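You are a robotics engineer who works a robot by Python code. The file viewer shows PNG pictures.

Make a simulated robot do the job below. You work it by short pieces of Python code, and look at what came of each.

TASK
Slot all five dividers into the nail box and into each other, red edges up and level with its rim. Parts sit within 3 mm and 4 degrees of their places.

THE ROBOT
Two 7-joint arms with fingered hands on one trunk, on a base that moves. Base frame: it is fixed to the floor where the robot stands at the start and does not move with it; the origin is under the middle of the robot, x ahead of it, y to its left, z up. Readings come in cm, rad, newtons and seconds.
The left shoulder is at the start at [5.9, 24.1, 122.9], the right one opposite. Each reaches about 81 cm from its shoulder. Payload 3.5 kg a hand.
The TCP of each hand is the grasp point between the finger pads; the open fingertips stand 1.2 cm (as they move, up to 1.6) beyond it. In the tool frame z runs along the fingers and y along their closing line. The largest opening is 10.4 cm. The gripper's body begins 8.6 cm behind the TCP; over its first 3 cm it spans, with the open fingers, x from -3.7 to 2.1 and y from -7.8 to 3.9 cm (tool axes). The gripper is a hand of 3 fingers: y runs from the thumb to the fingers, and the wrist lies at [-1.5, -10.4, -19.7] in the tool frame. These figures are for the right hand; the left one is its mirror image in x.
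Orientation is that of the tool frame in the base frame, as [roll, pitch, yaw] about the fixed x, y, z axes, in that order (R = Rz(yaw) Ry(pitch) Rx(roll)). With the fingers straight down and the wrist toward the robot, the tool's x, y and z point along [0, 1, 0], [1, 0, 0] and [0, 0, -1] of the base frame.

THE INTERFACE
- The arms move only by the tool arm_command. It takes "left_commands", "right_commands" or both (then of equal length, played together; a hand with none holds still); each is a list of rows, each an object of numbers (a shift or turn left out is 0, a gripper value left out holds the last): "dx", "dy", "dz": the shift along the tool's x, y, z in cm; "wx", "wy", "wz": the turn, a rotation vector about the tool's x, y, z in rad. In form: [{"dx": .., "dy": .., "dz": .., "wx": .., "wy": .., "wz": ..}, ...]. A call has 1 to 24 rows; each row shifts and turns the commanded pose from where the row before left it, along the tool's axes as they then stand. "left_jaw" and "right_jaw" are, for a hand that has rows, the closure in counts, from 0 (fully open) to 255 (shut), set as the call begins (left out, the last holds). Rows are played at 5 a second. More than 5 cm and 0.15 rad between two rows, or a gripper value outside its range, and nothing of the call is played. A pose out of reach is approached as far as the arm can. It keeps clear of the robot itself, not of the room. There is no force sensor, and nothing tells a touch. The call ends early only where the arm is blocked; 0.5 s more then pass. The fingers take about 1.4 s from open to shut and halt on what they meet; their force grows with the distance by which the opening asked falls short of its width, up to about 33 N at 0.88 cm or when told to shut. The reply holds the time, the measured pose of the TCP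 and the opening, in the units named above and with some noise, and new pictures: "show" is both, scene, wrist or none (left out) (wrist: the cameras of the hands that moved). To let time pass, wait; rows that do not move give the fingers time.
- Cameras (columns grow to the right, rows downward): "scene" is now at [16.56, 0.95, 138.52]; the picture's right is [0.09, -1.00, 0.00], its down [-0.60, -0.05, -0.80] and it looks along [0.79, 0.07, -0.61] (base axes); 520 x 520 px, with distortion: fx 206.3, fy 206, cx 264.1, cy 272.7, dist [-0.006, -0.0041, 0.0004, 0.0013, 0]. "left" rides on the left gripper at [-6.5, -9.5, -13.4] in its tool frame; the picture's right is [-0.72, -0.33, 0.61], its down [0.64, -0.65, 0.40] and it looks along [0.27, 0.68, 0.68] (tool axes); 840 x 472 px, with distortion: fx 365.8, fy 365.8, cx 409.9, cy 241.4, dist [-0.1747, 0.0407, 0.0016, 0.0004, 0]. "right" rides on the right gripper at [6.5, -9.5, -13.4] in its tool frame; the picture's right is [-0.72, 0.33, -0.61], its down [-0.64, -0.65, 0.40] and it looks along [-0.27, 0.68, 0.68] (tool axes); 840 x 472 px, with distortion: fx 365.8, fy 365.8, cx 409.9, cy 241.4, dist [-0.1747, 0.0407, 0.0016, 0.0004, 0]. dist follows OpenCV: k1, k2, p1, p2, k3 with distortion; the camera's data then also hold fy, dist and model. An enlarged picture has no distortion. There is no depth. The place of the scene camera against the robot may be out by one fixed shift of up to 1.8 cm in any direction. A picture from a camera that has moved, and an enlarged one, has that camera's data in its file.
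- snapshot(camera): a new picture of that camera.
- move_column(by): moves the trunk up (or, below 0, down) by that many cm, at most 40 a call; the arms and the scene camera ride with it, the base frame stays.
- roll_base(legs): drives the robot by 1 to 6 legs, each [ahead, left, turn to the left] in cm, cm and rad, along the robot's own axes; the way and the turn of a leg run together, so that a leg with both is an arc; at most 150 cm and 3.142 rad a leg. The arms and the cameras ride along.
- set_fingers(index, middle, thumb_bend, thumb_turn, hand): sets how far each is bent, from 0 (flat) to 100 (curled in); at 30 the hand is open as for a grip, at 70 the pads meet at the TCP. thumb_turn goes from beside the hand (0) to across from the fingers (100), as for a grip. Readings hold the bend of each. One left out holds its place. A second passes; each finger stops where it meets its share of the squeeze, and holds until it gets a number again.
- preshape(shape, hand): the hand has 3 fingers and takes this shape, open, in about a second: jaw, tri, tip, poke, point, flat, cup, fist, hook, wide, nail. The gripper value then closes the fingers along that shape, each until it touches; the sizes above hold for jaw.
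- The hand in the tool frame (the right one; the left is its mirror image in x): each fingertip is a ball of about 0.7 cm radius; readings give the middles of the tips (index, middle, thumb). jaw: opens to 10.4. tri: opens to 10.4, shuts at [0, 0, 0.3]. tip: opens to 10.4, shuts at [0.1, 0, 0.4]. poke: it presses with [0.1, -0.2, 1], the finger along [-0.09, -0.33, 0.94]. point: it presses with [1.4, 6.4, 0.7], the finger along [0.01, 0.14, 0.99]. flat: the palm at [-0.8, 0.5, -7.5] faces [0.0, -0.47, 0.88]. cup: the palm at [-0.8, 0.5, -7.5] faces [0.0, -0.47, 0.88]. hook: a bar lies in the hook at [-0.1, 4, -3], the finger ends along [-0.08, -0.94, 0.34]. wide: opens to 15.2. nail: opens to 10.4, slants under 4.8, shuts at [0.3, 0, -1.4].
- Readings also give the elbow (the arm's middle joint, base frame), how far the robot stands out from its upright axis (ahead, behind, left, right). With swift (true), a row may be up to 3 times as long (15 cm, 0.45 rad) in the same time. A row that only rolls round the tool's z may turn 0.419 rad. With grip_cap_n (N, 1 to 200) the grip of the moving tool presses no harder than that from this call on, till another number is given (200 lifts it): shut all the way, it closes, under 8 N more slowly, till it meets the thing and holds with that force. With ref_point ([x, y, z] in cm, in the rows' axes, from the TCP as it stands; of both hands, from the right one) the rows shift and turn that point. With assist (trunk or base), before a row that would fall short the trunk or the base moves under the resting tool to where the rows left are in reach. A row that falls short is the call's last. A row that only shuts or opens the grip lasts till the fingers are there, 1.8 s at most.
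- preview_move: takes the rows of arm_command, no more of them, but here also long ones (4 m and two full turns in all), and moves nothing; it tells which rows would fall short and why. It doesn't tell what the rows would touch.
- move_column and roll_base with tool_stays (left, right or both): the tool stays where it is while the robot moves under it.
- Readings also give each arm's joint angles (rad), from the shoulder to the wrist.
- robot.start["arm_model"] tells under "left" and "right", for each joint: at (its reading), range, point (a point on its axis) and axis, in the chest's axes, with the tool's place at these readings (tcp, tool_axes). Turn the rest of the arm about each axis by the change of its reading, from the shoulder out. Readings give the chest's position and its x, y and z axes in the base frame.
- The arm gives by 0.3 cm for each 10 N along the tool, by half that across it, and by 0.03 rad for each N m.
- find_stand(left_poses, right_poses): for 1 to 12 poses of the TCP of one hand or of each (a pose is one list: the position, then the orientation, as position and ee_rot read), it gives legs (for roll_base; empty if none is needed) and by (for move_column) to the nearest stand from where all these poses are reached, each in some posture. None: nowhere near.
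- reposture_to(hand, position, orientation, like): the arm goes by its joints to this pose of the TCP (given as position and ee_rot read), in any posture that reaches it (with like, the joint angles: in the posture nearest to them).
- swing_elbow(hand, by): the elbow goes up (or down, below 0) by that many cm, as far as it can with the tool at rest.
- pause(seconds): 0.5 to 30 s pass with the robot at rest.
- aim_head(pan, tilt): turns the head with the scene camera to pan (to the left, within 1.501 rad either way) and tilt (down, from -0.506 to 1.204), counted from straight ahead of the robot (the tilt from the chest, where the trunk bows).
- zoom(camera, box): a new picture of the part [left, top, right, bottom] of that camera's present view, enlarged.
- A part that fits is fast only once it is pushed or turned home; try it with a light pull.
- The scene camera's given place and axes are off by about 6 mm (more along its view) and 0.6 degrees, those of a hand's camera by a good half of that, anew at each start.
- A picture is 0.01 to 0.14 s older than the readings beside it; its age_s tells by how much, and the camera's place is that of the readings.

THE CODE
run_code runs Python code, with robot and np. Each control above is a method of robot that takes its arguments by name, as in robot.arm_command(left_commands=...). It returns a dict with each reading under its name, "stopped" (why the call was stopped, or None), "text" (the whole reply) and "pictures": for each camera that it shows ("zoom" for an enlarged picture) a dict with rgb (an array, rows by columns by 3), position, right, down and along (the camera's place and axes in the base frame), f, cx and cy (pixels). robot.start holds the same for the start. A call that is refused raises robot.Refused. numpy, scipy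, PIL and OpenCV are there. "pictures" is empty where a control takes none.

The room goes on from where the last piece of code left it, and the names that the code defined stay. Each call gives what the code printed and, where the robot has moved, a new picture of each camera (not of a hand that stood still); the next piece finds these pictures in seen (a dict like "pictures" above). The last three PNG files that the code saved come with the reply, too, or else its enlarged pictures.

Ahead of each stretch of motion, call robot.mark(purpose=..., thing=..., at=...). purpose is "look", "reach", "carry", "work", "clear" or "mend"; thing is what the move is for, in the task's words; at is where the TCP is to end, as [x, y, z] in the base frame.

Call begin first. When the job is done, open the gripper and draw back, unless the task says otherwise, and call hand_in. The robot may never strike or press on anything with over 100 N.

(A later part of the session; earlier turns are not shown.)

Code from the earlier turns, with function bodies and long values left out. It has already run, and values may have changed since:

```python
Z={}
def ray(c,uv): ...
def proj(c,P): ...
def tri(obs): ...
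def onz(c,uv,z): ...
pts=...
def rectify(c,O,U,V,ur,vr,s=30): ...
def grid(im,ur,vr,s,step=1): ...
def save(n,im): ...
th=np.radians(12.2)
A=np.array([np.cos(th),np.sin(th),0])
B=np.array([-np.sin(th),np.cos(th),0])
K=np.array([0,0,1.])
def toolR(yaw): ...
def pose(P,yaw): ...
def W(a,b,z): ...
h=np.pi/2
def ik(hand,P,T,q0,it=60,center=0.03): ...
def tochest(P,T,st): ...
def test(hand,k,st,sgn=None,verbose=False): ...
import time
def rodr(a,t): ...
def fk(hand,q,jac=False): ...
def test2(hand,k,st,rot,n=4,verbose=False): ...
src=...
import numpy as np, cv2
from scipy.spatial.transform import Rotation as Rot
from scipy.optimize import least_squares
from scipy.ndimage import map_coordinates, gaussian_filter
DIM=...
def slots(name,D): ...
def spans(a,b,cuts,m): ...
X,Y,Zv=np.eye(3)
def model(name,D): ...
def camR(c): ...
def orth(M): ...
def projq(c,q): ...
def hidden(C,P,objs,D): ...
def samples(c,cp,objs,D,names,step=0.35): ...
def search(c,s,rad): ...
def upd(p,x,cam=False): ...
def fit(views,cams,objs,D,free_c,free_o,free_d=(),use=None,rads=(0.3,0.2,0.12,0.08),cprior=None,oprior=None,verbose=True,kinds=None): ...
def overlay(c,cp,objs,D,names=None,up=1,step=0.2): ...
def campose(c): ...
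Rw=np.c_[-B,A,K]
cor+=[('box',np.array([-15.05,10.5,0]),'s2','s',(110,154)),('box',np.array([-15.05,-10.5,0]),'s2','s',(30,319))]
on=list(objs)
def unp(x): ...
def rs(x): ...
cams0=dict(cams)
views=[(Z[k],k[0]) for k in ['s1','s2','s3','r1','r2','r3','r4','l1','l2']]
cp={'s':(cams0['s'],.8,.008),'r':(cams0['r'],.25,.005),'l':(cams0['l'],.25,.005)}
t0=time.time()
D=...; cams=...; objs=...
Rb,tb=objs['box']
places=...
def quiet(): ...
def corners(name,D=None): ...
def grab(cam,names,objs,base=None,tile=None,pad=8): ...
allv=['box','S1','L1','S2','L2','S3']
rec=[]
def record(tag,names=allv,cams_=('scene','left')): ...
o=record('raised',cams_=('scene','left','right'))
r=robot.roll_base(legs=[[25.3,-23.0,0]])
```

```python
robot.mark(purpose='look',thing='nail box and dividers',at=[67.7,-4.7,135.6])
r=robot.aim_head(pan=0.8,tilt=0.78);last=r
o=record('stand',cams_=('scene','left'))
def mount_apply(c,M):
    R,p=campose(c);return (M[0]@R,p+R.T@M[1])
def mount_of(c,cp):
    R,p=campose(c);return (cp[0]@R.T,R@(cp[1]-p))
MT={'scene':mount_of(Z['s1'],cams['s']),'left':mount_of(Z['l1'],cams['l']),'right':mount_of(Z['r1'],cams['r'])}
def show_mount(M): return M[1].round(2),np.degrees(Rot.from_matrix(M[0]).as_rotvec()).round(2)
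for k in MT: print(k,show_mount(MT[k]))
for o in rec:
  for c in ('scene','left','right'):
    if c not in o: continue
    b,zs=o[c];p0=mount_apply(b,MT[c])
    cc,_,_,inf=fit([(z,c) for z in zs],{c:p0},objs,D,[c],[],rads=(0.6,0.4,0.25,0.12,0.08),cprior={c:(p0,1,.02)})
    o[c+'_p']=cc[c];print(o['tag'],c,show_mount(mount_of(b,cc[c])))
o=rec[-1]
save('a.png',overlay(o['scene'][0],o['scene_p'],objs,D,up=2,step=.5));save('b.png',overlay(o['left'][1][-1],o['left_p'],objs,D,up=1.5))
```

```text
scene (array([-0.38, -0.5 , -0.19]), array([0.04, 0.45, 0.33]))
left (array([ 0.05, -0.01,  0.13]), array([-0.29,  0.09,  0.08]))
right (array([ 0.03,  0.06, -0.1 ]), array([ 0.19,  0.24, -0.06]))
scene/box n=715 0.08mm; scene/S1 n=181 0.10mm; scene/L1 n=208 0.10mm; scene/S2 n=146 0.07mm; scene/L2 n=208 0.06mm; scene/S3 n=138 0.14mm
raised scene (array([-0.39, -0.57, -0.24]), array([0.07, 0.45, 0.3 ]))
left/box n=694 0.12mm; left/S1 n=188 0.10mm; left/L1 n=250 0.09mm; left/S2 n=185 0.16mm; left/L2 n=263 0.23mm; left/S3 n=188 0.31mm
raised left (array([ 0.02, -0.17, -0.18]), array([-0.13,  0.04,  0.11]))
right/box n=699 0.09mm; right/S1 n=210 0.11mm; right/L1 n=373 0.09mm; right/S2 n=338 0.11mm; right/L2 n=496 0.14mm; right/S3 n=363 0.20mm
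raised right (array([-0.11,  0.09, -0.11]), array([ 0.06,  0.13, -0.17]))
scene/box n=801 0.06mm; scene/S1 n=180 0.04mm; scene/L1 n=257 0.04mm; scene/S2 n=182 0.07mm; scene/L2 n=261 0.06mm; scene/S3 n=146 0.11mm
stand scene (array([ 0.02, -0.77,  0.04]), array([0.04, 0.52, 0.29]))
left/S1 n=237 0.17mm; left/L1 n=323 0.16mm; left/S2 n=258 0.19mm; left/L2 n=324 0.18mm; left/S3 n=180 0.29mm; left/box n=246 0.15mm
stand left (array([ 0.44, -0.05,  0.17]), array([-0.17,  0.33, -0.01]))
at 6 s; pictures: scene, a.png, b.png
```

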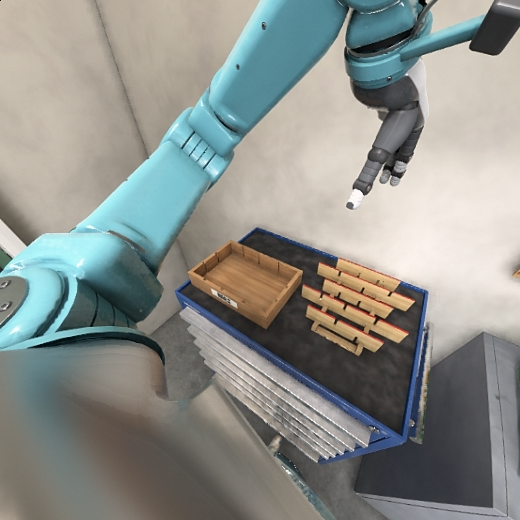

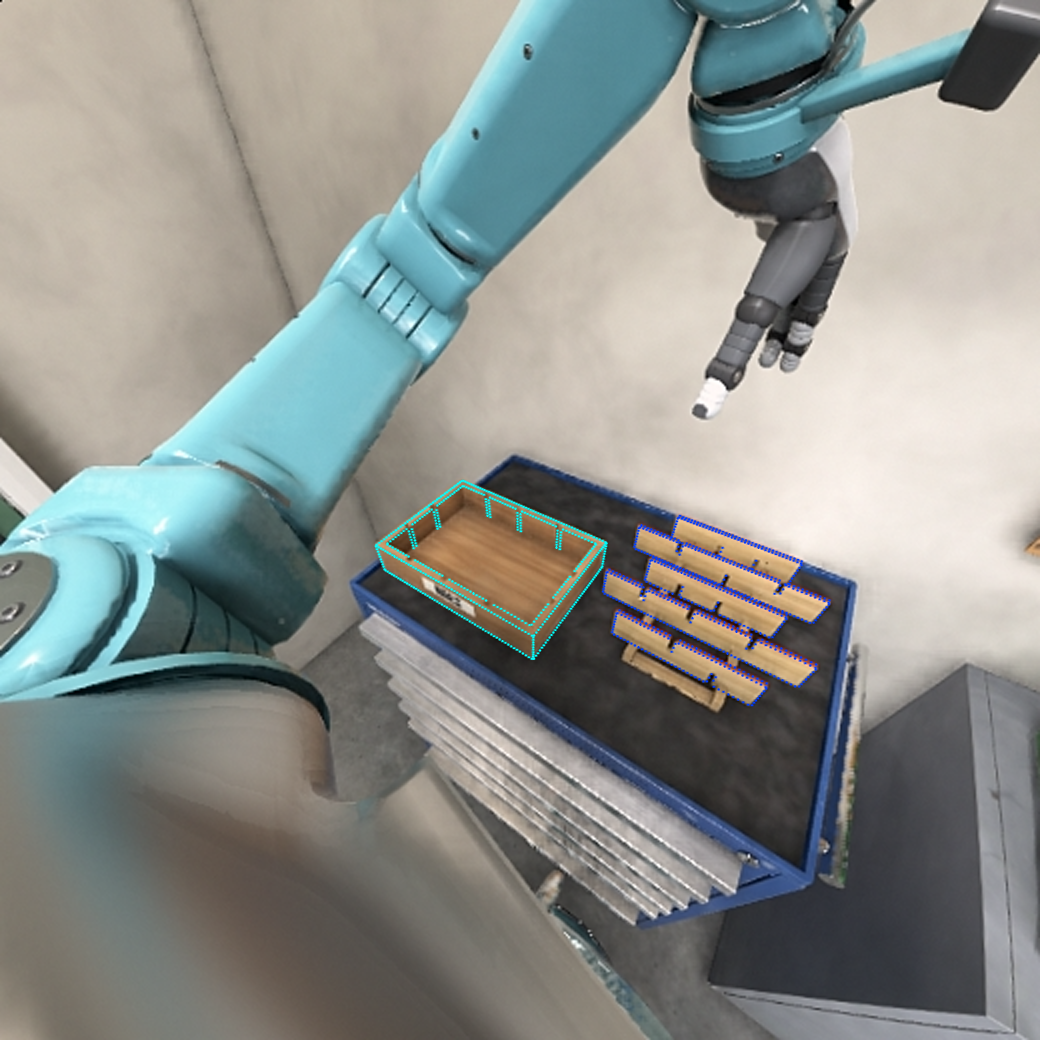

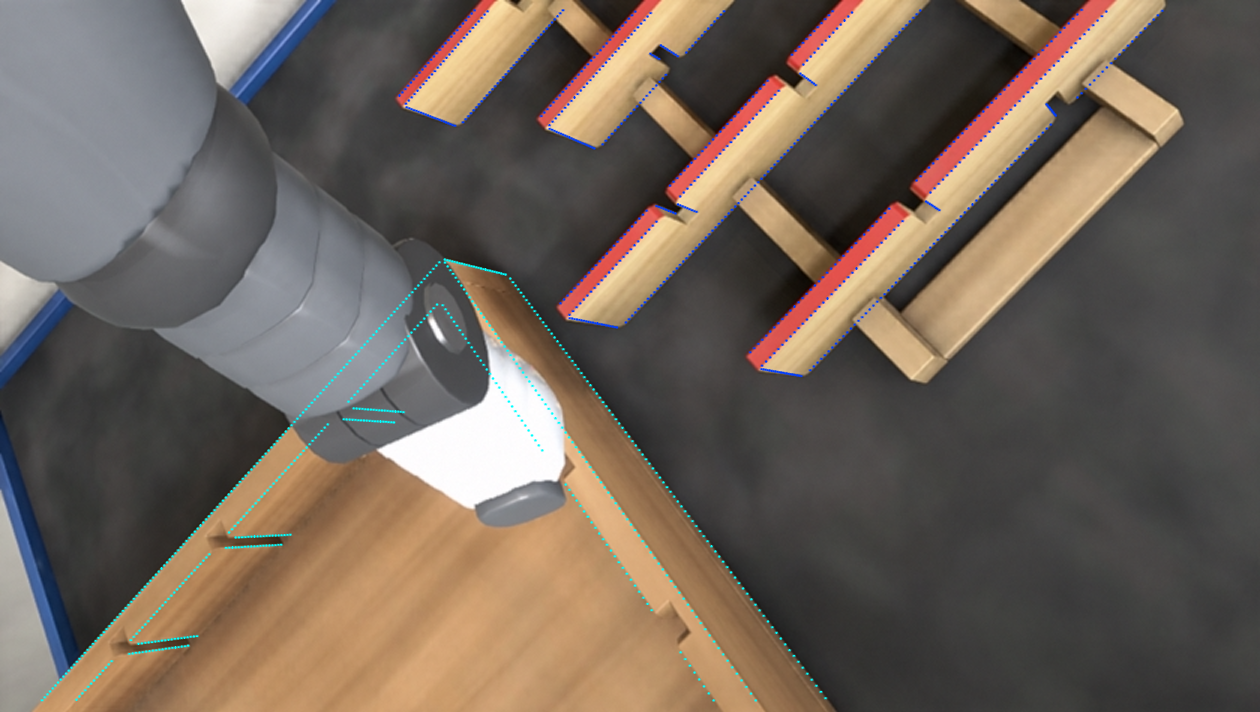

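```python
def tcp(r=None):
    r=r or last;return np.array(r['left_position']),Rot.from_euler('xyz',r['left_ee_rot']).as_matrix()
from scipy.interpolate import CubicSpline,PchipInterpolator
def mkrows(poses,start=None):
    P,R=start or tcp();rows=[]
    for p,r in poses:
        d=R.T@(p-P);w=Rot.from_matrix(R.T@r).as_rotvec()
        rows.append(dict(zip(['dx','dy','dz','wx','wy','wz'],[round(float(x),5) for x in np.r_[d,w]])));P,R=p,r
    return rows
def ease(n,a=0.3):
    t=(np.arange(n)+.5)/n;v=np.minimum(1,np.minimum(t,1-t)/a);s=np.cumsum(v);return s/s[-1]
def line(P1,R1,n=None,start=None,v=3.5,w=0.12):
    P,R=start or tcp();rv=Rot.from_matrix(R1@R.T).as_rotvec()
    n=n or max(1,int(np.ceil(max(np.linalg.norm(P1-P)/v,np.linalg.norm(rv)/w)/0.7)))
    return [(P+(P1-P)*s,Rot.from_rotvec(rv*s).as_matrix()@R) for s in ease(n)]
def go(poses,jaw=None,**kw):
    global last
    rows=mkrows(poses)
    if jaw is not None: kw['left_jaw']=jaw
    last=robot.arm_command(left_commands=rows,**kw);P,R=tcp()
    print('t',last['time'],'stopped',last['stopped'],'pos',P,'err',P-poses[-1][0],np.degrees(Rot.from_matrix(R@poses[-1][1].T).as_rotvec()),'grip',last['left_grip_width'],'q',last['left_joint angles'],'chest',last['chest position'])
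    return last
def prev(poses,start=None):
    r=robot.preview_move(left_commands=mkrows(poses,start));print(r['text']);return r
# re-express the world in the present readings, by the left camera
o=rec[-1]
MT['left']=(Rot.from_rotvec(np.radians([-.21,.07,.09])).as_matrix(),np.array([.03,-.09,-.02]))
def rebase(Rx,tx):
    global objs
    objs={k:(Rx@R,Rx@t+tx) for k,(R,t) in objs.items()}
    for o in rec:
        for c in ('scene','left','right'):
            if c+'_p' in o: R,p=o[c+'_p'];o[c+'_p']=(R@Rx.T,Rx@p+tx)
g=mount_apply(o['left'][0],MT['left']);f=o['left_p']
dR=g[0].T@f[0];rv=Rot.from_matrix(dR).as_rotvec();c0=objs['L1'][1];shift=dR@(c0-f[1])+g[1]-c0
print(np.degrees(rv),shift)
Rx=Rot.from_rotvec([0,0,rv[2]]).as_matrix();rebase(Rx,c0+shift-Rx@c0)
def yaw_of(R): return np.arctan2(R[1,1],R[0,1])
U0={'L1':1.6,'L2':-1.8,'S1':1.2,'S2':-1.05,'S3':1.6};DEP=1.7
def gpose(k,up=0):
    R,t=objs[k];return t+R@[U0[k],0,-DEP]+up*K,toolR(yaw_of(R))
Pg,Rg=gpose('L1',5.5);print(Pg)
ps=line(Pg,Rg);prev(ps)
Rb,tb=objs['box'];pl=tb+Rb@[1.6,D['v1'],-DEP]
prev([(Pg,Rg),(Pg-5.5*K,Rg),(Pg+2*K,Rg),(pl+7*K,Rg),(pl,Rg)])
```

```text
[-0.25  0.1  -0.06] [-0.05 -0.01  0.35]
[ 76.02  -8.7  105.95]
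every row is in reach
left fingertips at the last pose, as now bent (base frame): [[81.7, -7.9, 105.7], [81.5, -6.2, 105.6], [70.2, -9.8, 105.8]]
every row is in reach
left fingertips at the last pose, as now bent (base frame): [[65.4, 21.3, 100.4], [65.2, 23.0, 100.3], [53.9, 19.4, 100.5]]
at 6 s; pictures: scene
```

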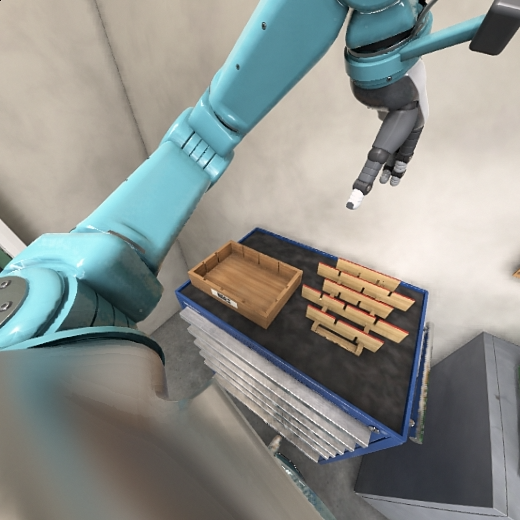

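```python
robot.mark(purpose='reach',thing='long divider with three slots up',at=[float(x) for x in gpose('L1')[0]])
go(ps,jaw=160);print(last['left_fingertips'],last['left_bend'])
def locate(tag,names,free=(),cams_=('scene','left'),rads=(0.6,0.4,0.25,0.12,0.08)):
    o=record(tag,names,cams_);o['tcp']=tcp();o['tips']=last['left_fingertips']
    for c in cams_:
        b,zs=o[c];p0=mount_apply(b,MT[c])
        cc,_,_,inf=fit([(z,c) for z in zs],{c:p0},objs,D,[c],[],use=names,rads=rads,cprior={c:(p0,.5,.01)})
        o[c+'_p']=cc[c];print(tag,c,show_mount(mount_of(b,cc[c])))
    return o
MT['scene']=mount_of(rec[-1]['scene'][0],rec[-1]['scene_p'])
o=locate('preL1',allv)
P,R=tcp();tips=np.array(last['left_fingertips'])@R.T+P
def tipview(o,c,box):
    z=robot.zoom(camera=c,box=box)['pictures']['zoom'];cp=o[c+'_p'];im=overlay(z,cp,objs,D,up=1.5)
    P,R=tcp();tips=np.array(last['left_fingertips'])@R.T+P
    q=(tips-cp[1])@cp[0].T;uv=projq(z,q)
    for u,qq in zip(uv,q): cv2.circle(im,tuple(np.round(u*1.5).astype(int)),int(1.5*0.7*z['f']/qq[2]),(0,255,0),1,cv2.LINE_AA)
    return im
uv=proj(o['scene'][0],P)[0].astype(int)
save('a.png',tipview(o,'scene',[int(uv[0]-44),int(uv[1]-44),int(uv[0]+44),int(uv[1]+44)]))
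uv=proj(o['left'][0],P)[0].astype(int)
save('b.png',tipview(o,'left',[int(uv[0]-150),int(uv[1]-85),int(uv[0]+150),int(uv[1]+85)]))
```

```text
t 8.6 stopped None pos [ 76.16  -8.62 106.01] err [0.14 0.08 0.06] [ 0.18  0.25 -0.02] grip 3.96 q [1.395, 0.611, -1.531, 1.88, 0.724, -1.496, 1.513] chest [27.02, -22.71, 133.02]
[[-0.66, 2.65, 0.43], [1.11, 2.68, 0.36], [0.02, -2.66, 0.29]] [55.0, 55.0, 54.0, 100.0]
scene/box n=659 0.06mm; scene/S1 n=180 0.04mm; scene/L1 n=251 0.04mm; scene/S2 n=151 0.07mm; scene/L2 n=101 0.06mm; scene/S3 n=23 0.14mm
preL1 scene (array([-0.08, -1.01, -0.22]), array([0.04, 0.45, 0.27]))
left/L2 n=143 0.04mm; left/S3 n=126 0.15mm; left/box n=164 0.12mm; left/S1 n=133 0.19mm; left/L1 n=234 0.10mm; left/S2 n=122 0.10mm
preL1 left (array([-0.01, -0.12, -0.19]), array([-0.3 ,  0.1 ,  0.02]))
at 9 s; pictures: scene, left, a.png, b.png
```

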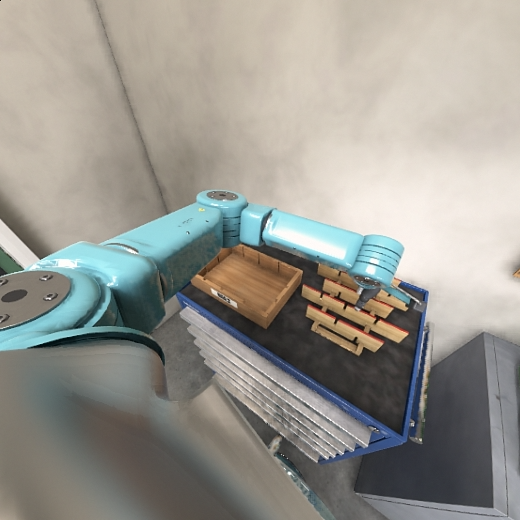

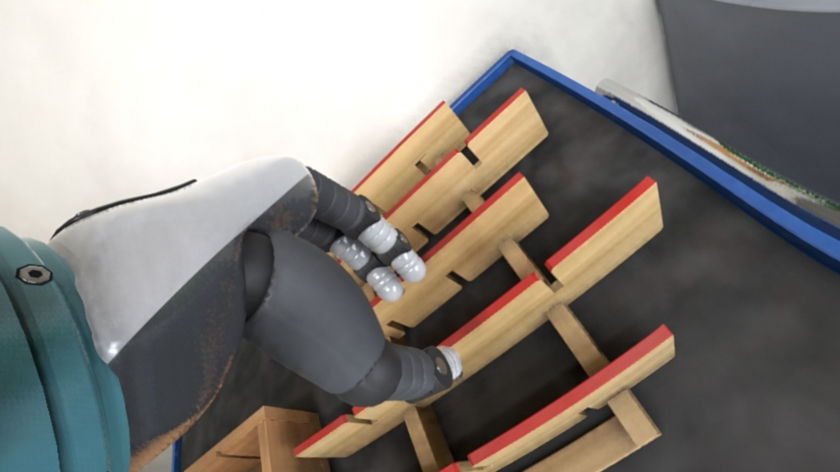

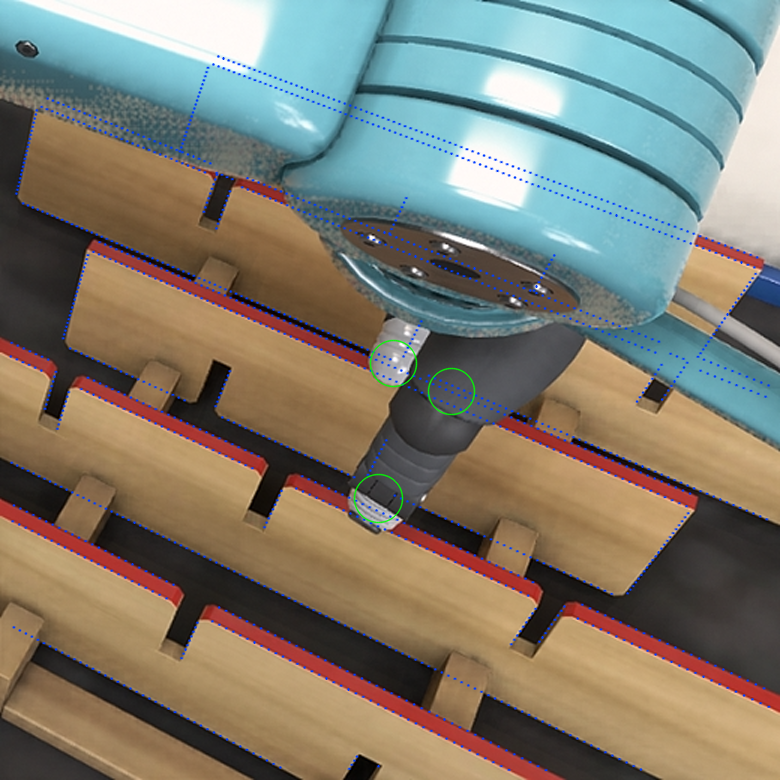

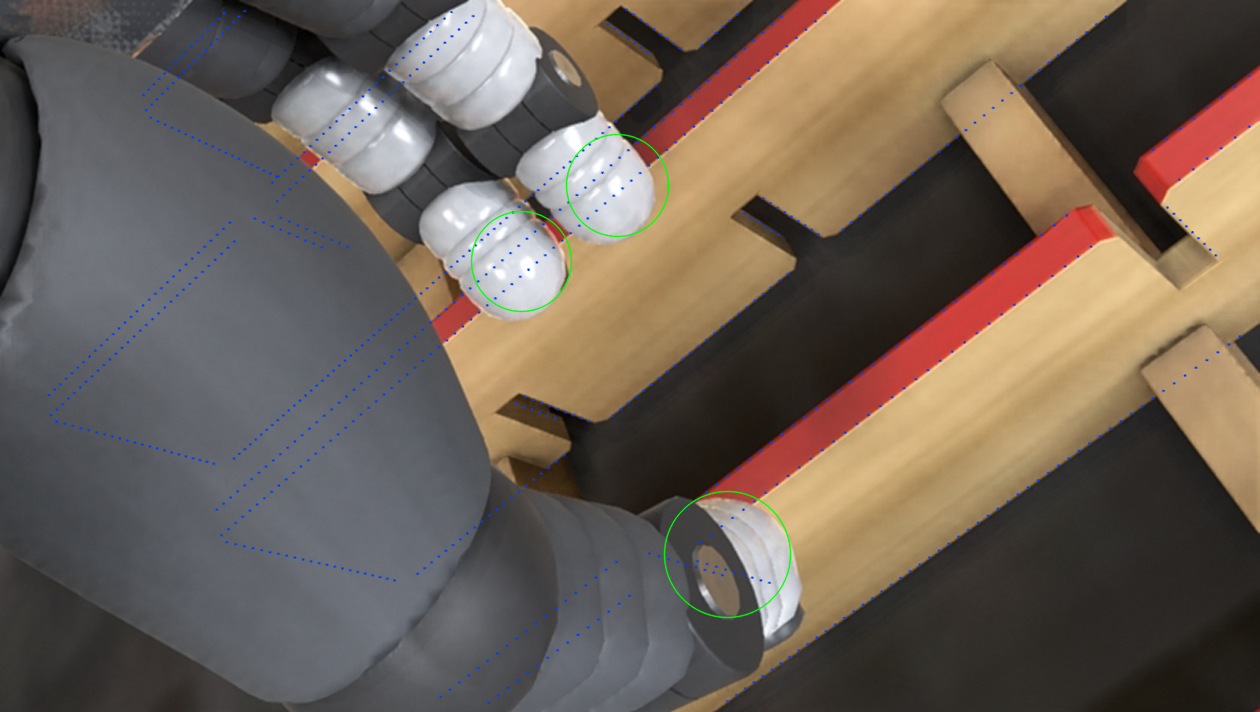

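```python
Pg,Rg=gpose('L1')
go(line(Pg,Rg,n=4))
last=robot.arm_command(left_commands=[{}],left_jaw=255,grip_cap_n=20);print(last['text'])
```

```text
t 9.9 stopped None pos [ 75.77  -8.71 100.51] err [-0.25 -0.01  0.06] [-0.09 -0.11  0.09] grip 3.96 q [1.302, 0.599, -1.597, 1.833, 0.609, -1.405, 1.569] chest [27.02, -22.71, 132.98]
time: 12.4
left_position: [75.8, -8.59, 100.44]
left_ee_rot: [3.14, 0.002, 1.783]
left_grip_width: 0.24
left_shape: jaw
left_bend: [70.0, 70.0, 68.0, 100.0]
left_fingertips: [[-0.06, 0.62, 0.39], [1.1, 0.71, 0.36], [0.0, -0.95, 0.26]]
left_joint angles: [1.302, 0.599, -1.597, 1.831, 0.607, -1.403, 1.567]
left_elbow: [54.26, 16.08, 124.42]
right_position: [74.43, -47.03, 140.03]
right_ee_rot: [-3.137, 0.001, 1.571]
right_grip_width: 10.37
right_shape: jaw
right_bend: [30.0, 30.0, 30.0, 97.0]
right_fingertips: [[0.56, 5.81, 0.3], [-1.13, 5.91, 0.41], [-0.02, -5.9, 0.22]]
right_joint angles: [1.908, 0.74, -1.033, 1.62, -1.827, 1.866, -2.374]
right_elbow: [51.81, -65.34, 140.97]
left joints allow a turn about the tool's z of: [2.793, -2.269]
trunk travel left (down, up): [-42.6, 32.8]
robot x, y, heading: [25.43, -22.9, -0.001]
stands out: [56.9, 24.0, 44.6, 50.2]
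chest position: [27.04, -22.71, 132.98]
chest axes: [[0.9988, 0.0014, -0.0498], [-0.0014, 1.0, 0.0], [0.0498, 0.0001, 0.9988]]
head pan, tilt: [0.799, 0.78]
at 12 s; pictures: scene, left
```

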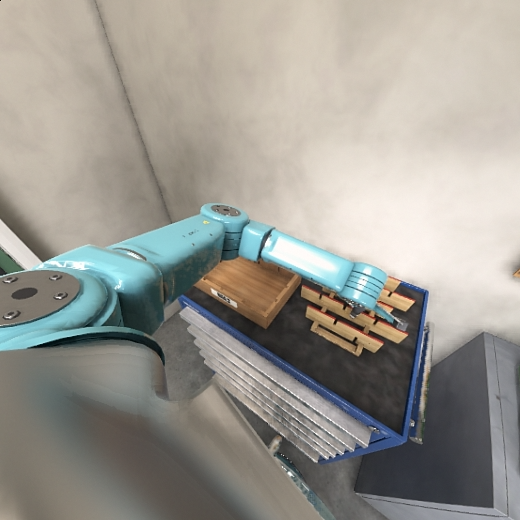

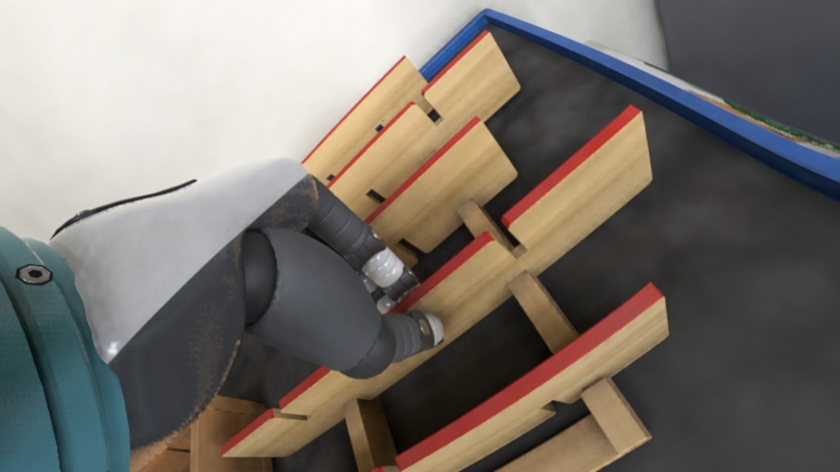

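```python
CMD=None
def go(poses,jaw=None,**kw):
    global last,CMD
    rows=mkrows(poses,CMD)
    if jaw is not None: kw['left_jaw']=jaw
    last=robot.arm_command(left_commands=rows,**kw);P,R=tcp();CMD=poses[-1]
    print('t',last['time'],'stopped',last['stopped'],'pos',P,'err',P-poses[-1][0],np.degrees(Rot.from_matrix(R@poses[-1][1].T).as_rotvec()),'grip',last['left_grip_width'],'q',last['left_joint angles'],'chest',last['chest position'])
    return last
print([robot.snapshot(camera='left')['pictures']['left']['position'] for i in range(3)])
def rel(a,b):
    return b[0].T@(a[1]-b[1]),np.degrees(Rot.from_matrix(b[0].T@a[0]).as_rotvec())
def held(tag,k,names,guess,cams_=('left','scene'),rads=(0.7,0.5,0.3,0.2,0.12,0.08),tile=None):
    oo={n:objs[n] for n in names};oo[k]=guess;o={'tag':tag,'tcp':tcp(),'cmd':CMD};views=[];cc={};cp={}
    st=[n for n in names if n!=k]
    for c in cams_:
        b,zs=grab(c,list(oo),oo,tile=tile if c=='left' else None);o[c]=(b,zs);p0=mount_apply(b,MT[c]);cp[c]=(p0,.3,.006)
        c1,_,_,_=fit([(z,c) for z in zs],{c:p0},oo,D,[c],[],use=st,rads=(0.5,0.3,0.15),cprior={c:cp[c]},verbose=False)
        cc[c]=c1[c];views+=[(z,c) for z in zs]
    g=mount_apply(o['left'][0],MT['left']);f=cc['left'];dR=f[0].T@g[0]
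    oo[k]=(dR@guess[0],dR@(guess[1]-g[1])+f[1])
    _,oo,_,_=fit(views,cc,oo,D,[],[k],use=[k],rads=rads[:-2],verbose=False)
    cc,oo,_,inf=fit(views,cc,oo,D,list(cams_),[k],rads=rads[-2:],cprior=cp)
    for c in cams_: o[c+'_p']=cc[c];print(' ',c,show_mount(mount_of(o[c][0],cc[c])))
    o['obj']=oo[k];o['oo']=oo;o['info']=inf;rec.append(o)
    # in the camera's frame and the tool's
    Rc,pc=cc['left'];o['incam']=(Rc@oo[k][0],Rc@(oo[k][1]-pc))
    Rt=Rc.T@CT[0].T;pt=pc-Rt@CT[1];o['tcp_fit']=(pt,Rt);o['inhand']=(Rt.T@oo[k][0],Rt.T@(oo[k][1]-pt))
    print('  in hand',o['inhand'][1],np.degrees(Rot.from_matrix(NOM.T@o['inhand'][0]).as_rotvec()),'sd',inf['sd'][-6:]*[1,1,1,5.7,5.7,5.7],'tcp fit',pt)
    return o
NOM=np.array([[-1,0,0],[0,1,0],[0,0,-1.]])
b=robot.start['pictures']['left'];P0=np.array(robot.start['left_position']);R0=Rot.from_euler('xyz',robot.start['left_ee_rot']).as_matrix()
Cn=[]
for o in rec:
    if 'tcp' in o and 'left' in o:
        Rc,pc=mount_apply(o['left'][0],MT['left']);P,R=o['tcp'];Cn.append((R.T@Rc.T,R.T@(pc-P)))
Rc,pc=mount_apply(b,MT['left']);Cn.append((R0.T@Rc.T,R0.T@(pc-P0)));print([c[1] for c in Cn])
CT=Cn[0]
o=held('gripL1','L1',allv,objs['L1'],cams_=('left',))
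print('moved in rack',rel(o['obj'],objs['L1']))
save('a.png',overlay(o['left'][0],o['left_p'],o['oo'],D,up=1.8))
```

```text
[array([ 67.85, -16.93, 113.87]), array([ 67.85, -16.93, 113.87]), array([ 67.85, -16.93, 113.87])]
[array([ -6.48,  -9.67, -13.39]), array([ -6.61,  -9.72, -13.46])]
left/S2 n=81 0.10mm; left/L2 n=124 0.06mm; left/S3 n=128 0.15mm; left/box n=46 0.20mm; left/S1 n=130 0.17mm; left/L1 n=242 0.05mm
  left (array([-0.08, -0.2 , -0.06]), array([-0.25,  0.12,  0.01]))
  in hand [ 1.62 -0.37 -1.56] [2.64 0.08 0.08] sd [0.02 0.02 0.02 0.11 0.11 0.08] tcp fit [ 76.1   -8.65 100.64]
moved in rack (array([-0.06, -0.27,  0.04]), array([ 2.29, -0.01,  0.02]))
at 12 s; pictures: a.png
```

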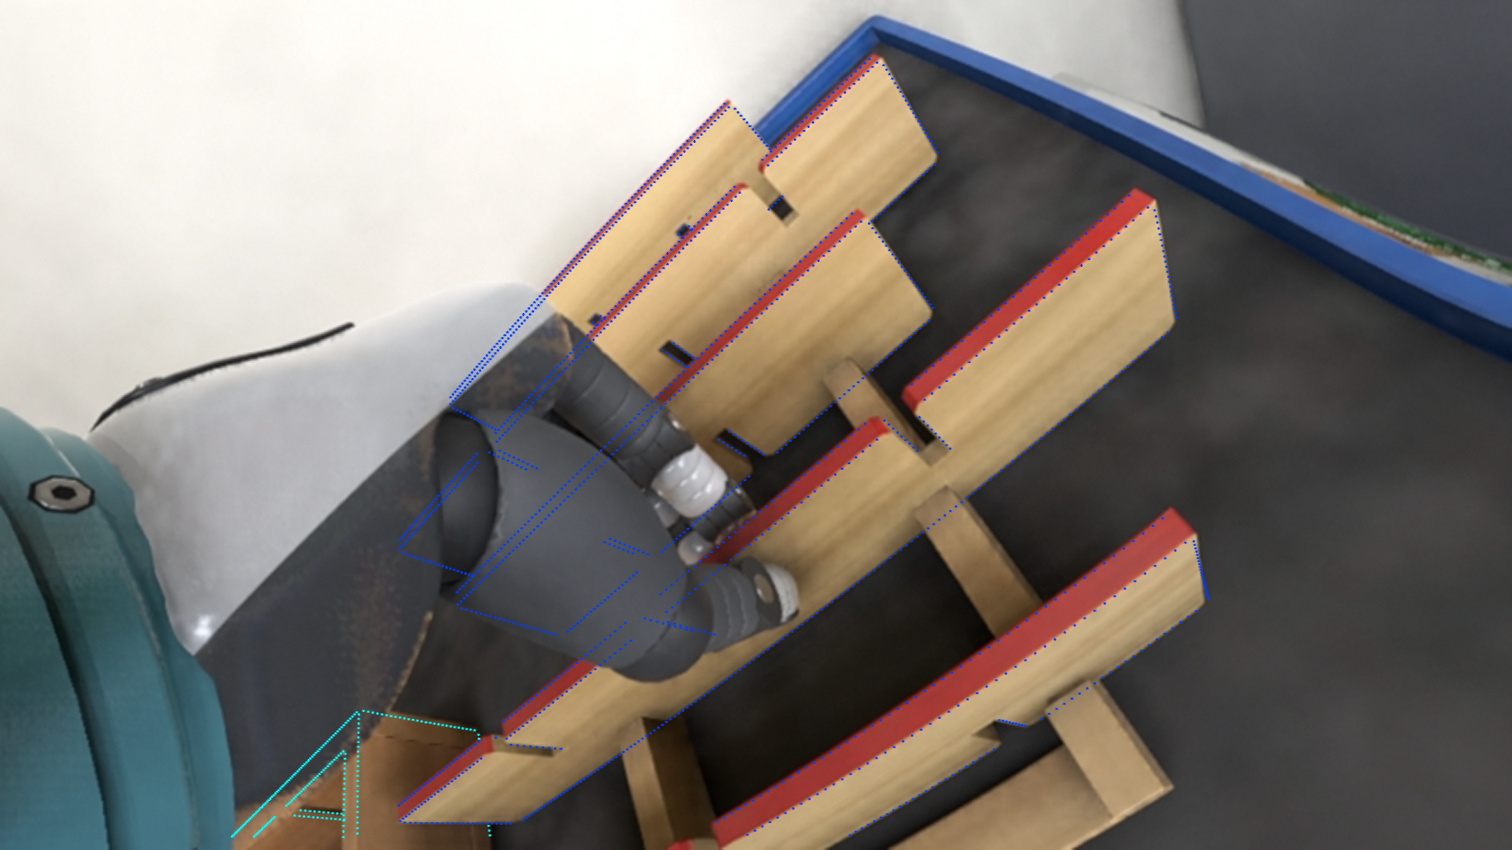

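```python
CT=(Cn[0][0],np.array([-6.5,-9.5,-13.4])+Cn[0][0]@np.array([0,0,0]))
# nominal mount plus the estimated mount error
CT=(Cn[0][0],np.mean([c[1] for c in Cn],0)*0.5+0.5*CT[1])
CMD=(Pg+np.array([-.17,0,0]),Rg)
robot.mark(purpose='carry',thing='long divider with three slots up',at=[float(x) for x in pl])
y=Rg[:,1];p=CMD[0]
go([(p+.12*y+.4*K,Rg),(p+.15*y+1.3*K,Rg),(p+.15*y+2.8*K,Rg),(p+.15*y+4.8*K,Rg),(p+.15*y+6.2*K,Rg)])
def guess_held(o):
    Rc,pc=mount_apply(robot.snapshot(camera='left')['pictures']['left'],MT['left']);return (Rc.T@o['incam'][0],Rc.T@o['incam'][1]+pc)
o=held('liftL1','L1',allv,guess_held(o),cams_=('left',))
save('a.png',overlay(o['left'][0],o['left_p'],o['oo'],D,up=1.8))
```

```text
t 13.9 stopped None pos [ 76.09  -8.62 106.62] err [ 0.09  0.05 -0.03] [-0.09 -0.11  0.09] grip 0.11 q [1.4, 0.614, -1.525, 1.89, 0.728, -1.499, 1.517] chest [27.03, -22.69, 133.27]
left/L2 n=150 0.24mm; left/S3 n=136 0.17mm; left/box n=79 0.21mm; left/L1 n=244 0.06mm; left/S2 n=43 0.23mm; left/S1 n=129 0.17mm
  left (array([-0.08, -0.17, -0.06]), array([-0.41,  0.09,  0.42]))
  in hand [ 1.5  -0.31 -1.56] [-1.88  0.9   4.  ] sd [0.02 0.03 0.02 0.13 0.12 0.1 ] tcp fit [ 76.23  -8.62 106.72]
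at 14 s; pictures: scene, left, a.png
```

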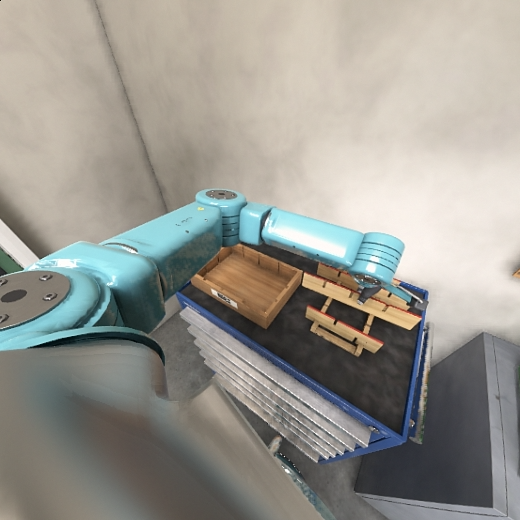

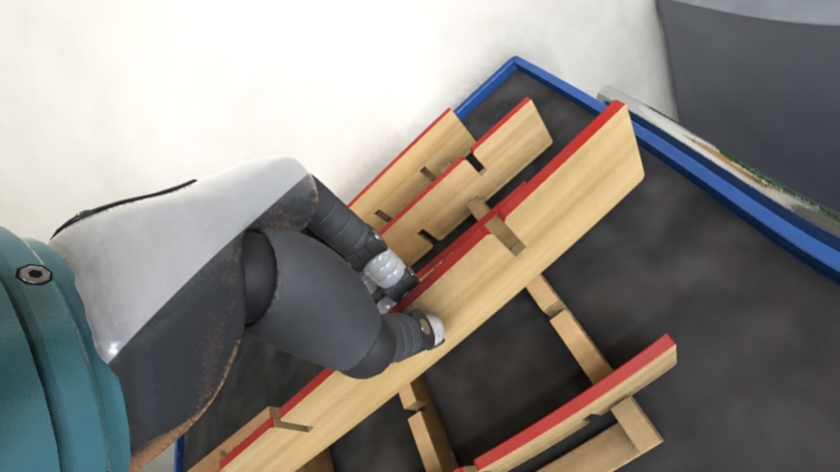

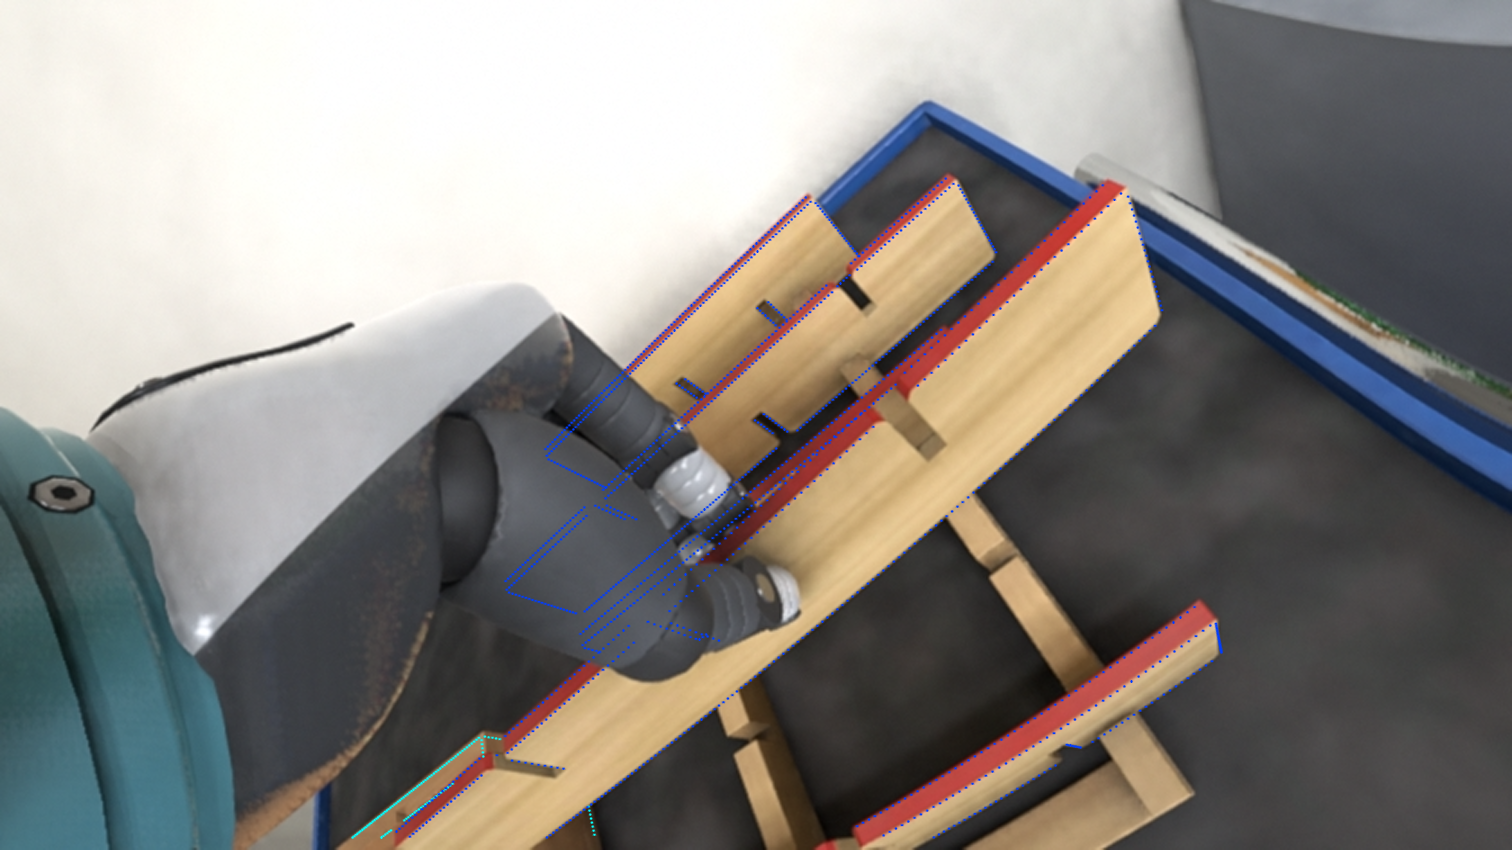

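```python
def Rz(a): return Rot.from_euler('z',a).as_matrix()
def goal(k,up=0):
    Rb,tb=objs['box'];u,v,a=GO[k];return Rb@Rz(a),tb+Rb@[u,v,up]
GO={'L1':(0,D['v1'],0),'L2':(0,D['v2'],np.pi),'S1':(D['u2'],0,-h),'S2':(D['u1'],0,h),'S3':(D['u3'],0,-h)}
def cmd_for(des,meas,cmd=None):
    cmd=cmd or CMD;dR=des[0]@meas[0].T;return dR@(cmd[0]-meas[1])+des[1],dR@cmd[1]
def arc(P1,R1,n,hump=1.0,start=None,rv=None):
    P,R=start or CMD;rv=Rot.from_matrix(R1@R.T).as_rotvec() if rv is None else rv
    return [(P+(P1-P)*s+hump*np.sin(np.pi*s)**.7*K*(s<.9999),Rot.from_rotvec(rv*s).as_matrix()@R) for s in np.clip(ease(n),0,1)]
def report(o,k):
    g=goal(k);t,a=rel(o['obj'],g);L=D['LL'] if k[0]=='L' else D['LS']
    ends=[g[0].T@(o['obj'][0]@np.array([s*L,0,-D['H']])+o['obj'][1]-g[1]) for s in(-1,1)]
    print(k,'top centre off',t,'deg',a,'bottom ends (along, across, z)',ends[0]+[L,0,0],ends[1]-[L,0,0])
P1,R1=cmd_for(goal('L1',D['H']+0.9),o['obj'])
go(arc(P1,R1,13))
o=held('overL1','L1',['box'],guess_held(o),cams_=('left','scene'));report(o,'L1')
save('a.png',overlay(o['left'][0],o['left_p'],o['oo'],D,up=1.8));save('b.png',overlay(o['scene'][1][0],o['scene_p'],o['oo'],D,up=1.8))
```

```text
t 16.8 stopped None pos [ 59.76  20.66 106.54] err [ 0.07  0.07 -0.2 ] [ 0.16 -0.06 -0.03] grip 0.03 q [1.283, 1.833, -1.574, 2.328, 0.833, -0.792, 0.97] chest [26.95, -22.77, 133.0]
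left/box n=441 0.07mm; left/L1 n=17 0.31mm; scene/box n=752 0.06mm; scene/L1 n=76 0.40mm
  left (array([-0.11, -0.06, -0.2 ]), array([-0.26,  0.22, -0.09]))
  scene (array([-0.11, -1.02, -0.23]), array([0.04, 0.42, 0.3 ]))
  in hand [ 2.1  -0.45 -2.64] [-5.45 -2.64  5.43] sd [0.13 0.13 0.17 0.84 2.89 0.57] tcp fit [ 59.64  20.64 106.78]
L1 top centre off [-0.67 -0.39  7.05] deg [-3.87 -2.58  1.37] bottom ends (along, across, z) [-0.41 -1.09  1.36] [-0.45 -0.37  2.61]
at 17 s; pictures: scene, left, a.png, b.png
```

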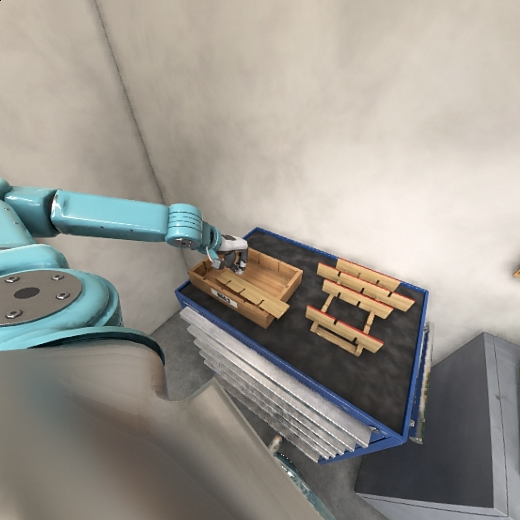

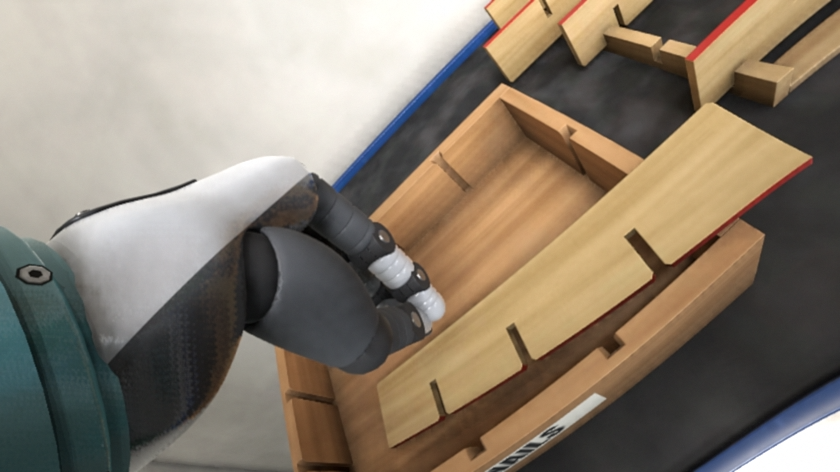

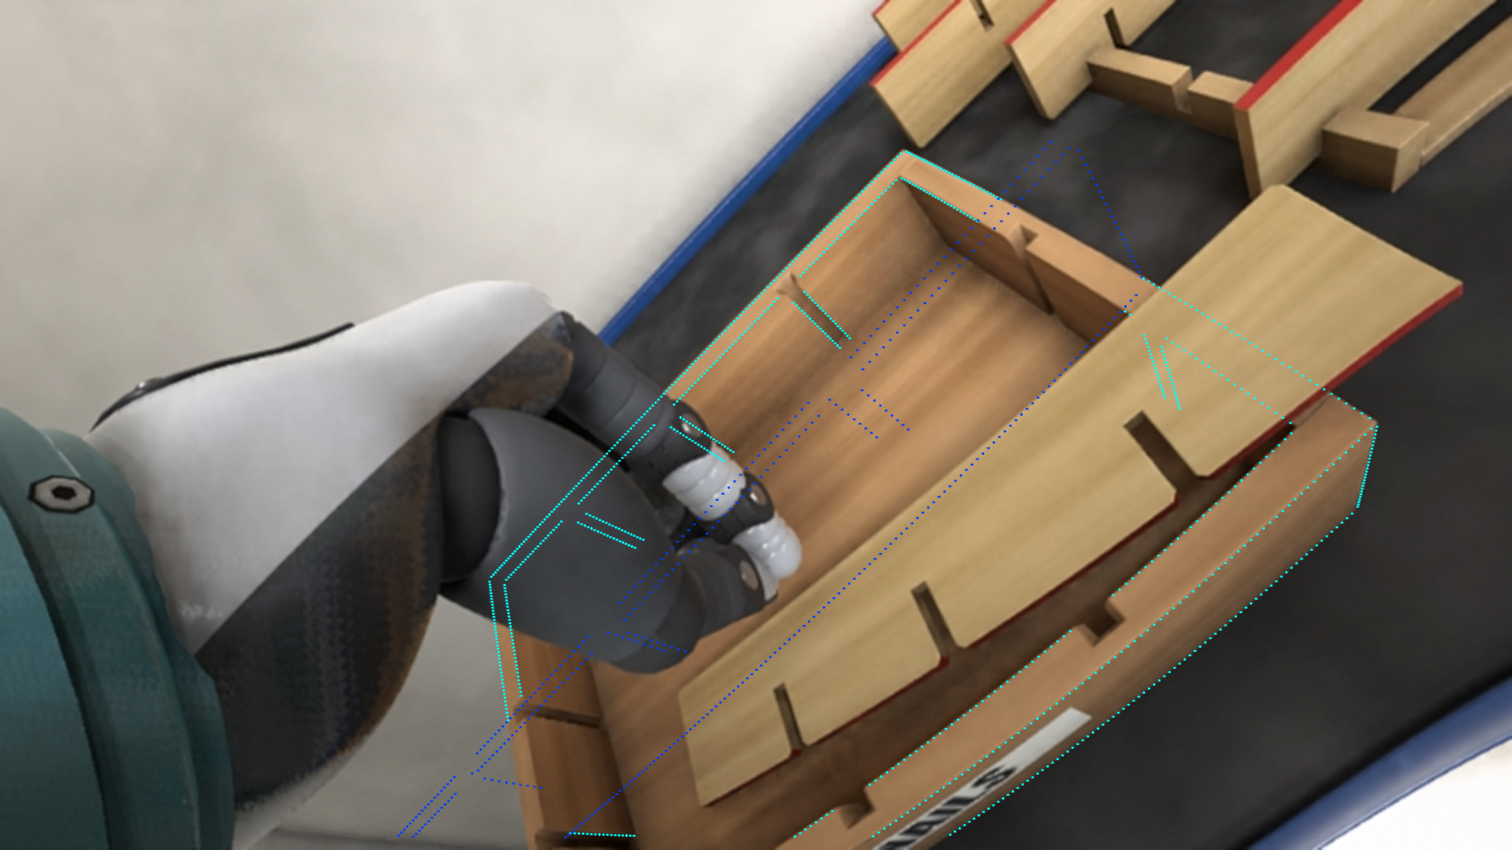

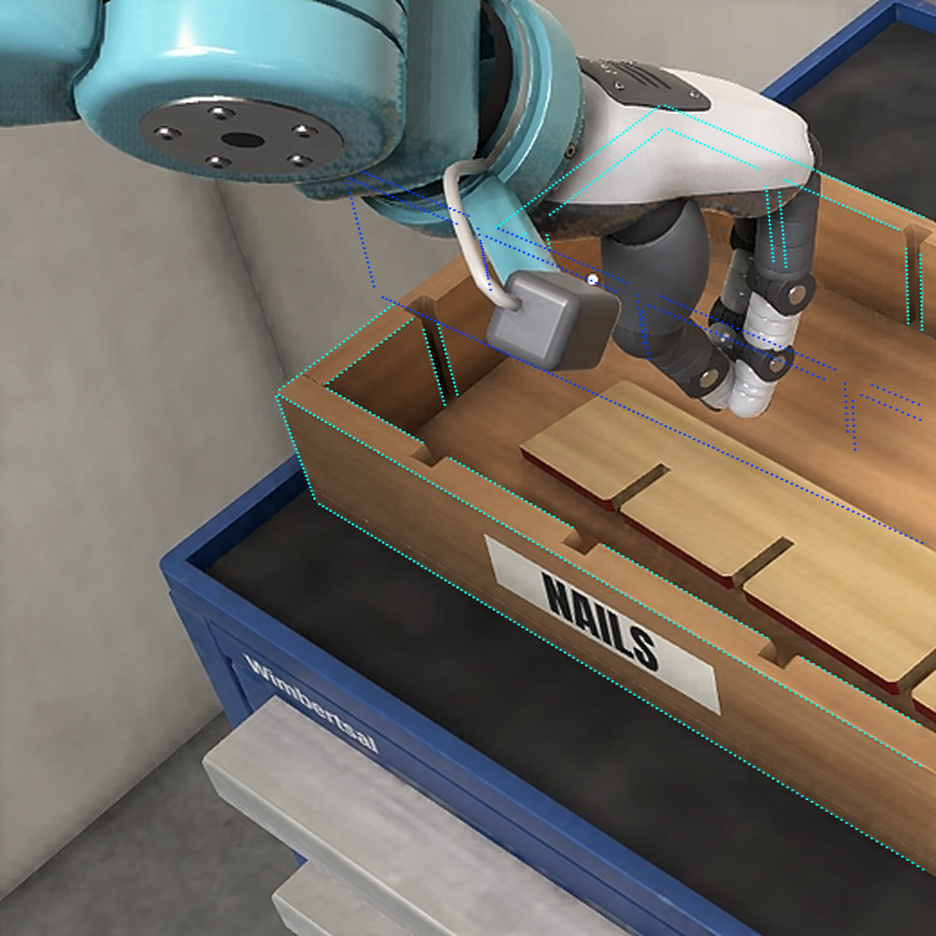

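```python
print(last['text'])
o=rec[-1]
z1=robot.zoom(camera='scene',box=[205,250,300,345])['pictures']['zoom']
z2=robot.zoom(camera='left',box=[330,220,510,380])['pictures']['zoom']
print(rec[-2]['tag'])
def pnp(obs,cams_,p0):
    f=lambda x:np.concatenate([projq(c,((upd(p0,x)[0]@np.array(P)+upd(p0,x)[1]-cams_[k][1])@cams_[k][0].T)[None])[0]-uv for c,k,P,uv in obs])
    r=least_squares(f,np.zeros(6));print('pnp',np.abs(r.fun).max());return upd(p0,r.x)
b=o['left'][0];L=D['LL'];H=D['H'];t=D['t']/2
Rb,tb=objs['box'];p0=(Rb@Rot.from_euler('x',90,degrees=True).as_matrix(),tb+Rb@[5,-7,-2])
obs=[(b,'left',(L,t,0),(812,157)),(b,'left',(L,t,-H),(712,102)),(b,'left',(-L,t,0),(389,446)),(b,'left',(-L,t,-H),(377,383)),
 (o['scene'][1][0],'scene',(-L,t,0),(521/1.8,447/1.8)),(o['scene'][1][0],'scene',(-L,t,-H),(625/1.8,380/1.8))]
cc={c:o[c+'_p'] for c in('left','scene')}
p=pnp(obs,cc,p0)
oo={'box':objs['box'],'L1':p};vs=[(z,c) for c in cc for z in o[c][1]]+[(z1,'scene'),(b,'left')]
cc,oo,_,inf=fit(vs,cc,oo,D,list(cc),['L1'],rads=(.25,.15,.1,.08))
objs['L1']=oo['L1'];R,tt=oo['L1']
print('axes in box frame\n',Rb.T@R)
for u in(-L,L):
    for w in(0,-H): print(u,w,Rb.T@(R@[u,-t,w]+tt-tb))
save('a.png',overlay(z1,cc['scene'],oo,D,up=1.8));save('b.png',z2['rgb'])
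```

```text
time: 16.8
left_position: [59.76, 20.66, 106.54]
left_ee_rot: [3.11, 0.002, 1.715]
left_grip_width: 0.03
left_shape: jaw
left_bend: [72.0, 71.0, 70.0, 100.0]
left_fingertips: [[-0.65, 0.04, 0.34], [1.17, 0.4, 0.21], [0.23, -0.18, 0.05]]
left_joint angles: [1.283, 1.833, -1.574, 2.328, 0.833, -0.792, 0.97]
left_elbow: [24.0, 31.35, 134.75]
right_position: [74.41, -47.02, 140.04]
right_ee_rot: [-3.137, 0.001, 1.571]
right_grip_width: 10.37
right_shape: jaw
right_bend: [30.0, 30.0, 30.0, 97.0]
right_fingertips: [[0.56, 5.81, 0.3], [-1.13, 5.91, 0.41], [-0.02, -5.9, 0.22]]
right_joint angles: [1.908, 0.74, -1.033, 1.62, -1.827, 1.866, -2.374]
right_elbow: [51.57, -65.2, 140.98]
left joints allow a turn about the tool's z of: [0.349, -2.094]
trunk travel left (down, up): [-42.6, 32.8]
robot x, y, heading: [25.43, -22.9, -0.001]
stands out: [56.9, 24.0, 60.2, 50.2]
chest position: [26.95, -22.77, 133.0]
chest axes: [[0.9988, 0.0014, -0.0497], [-0.0014, 1.0, 0.0], [0.0497, 0.0001, 0.9988]]
head pan, tilt: [0.799, 0.78]
liftL1
pnp 1.5787327660274286
left/box n=986 0.09mm; left/L1 n=542 0.13mm; scene/box n=1215 0.05mm; scene/L1 n=670 0.07mm
axes in box frame
 [[ 0.96 -0.21 -0.17]
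 [-0.17  0.02 -0.98]
 [ 0.21  0.98 -0.01]]
-14.201579186154182 0 [-9.37 -4.98 -4.88]
-14.201579186154182 -5.083434613544797 [-8.48  0.02 -4.81]
14.201579186154182 0 [17.98 -9.91  0.99]
14.201579186154182 -5.083434613544797 [18.87 -4.91  1.05]
at 17 s; pictures: a.png, b.png
```

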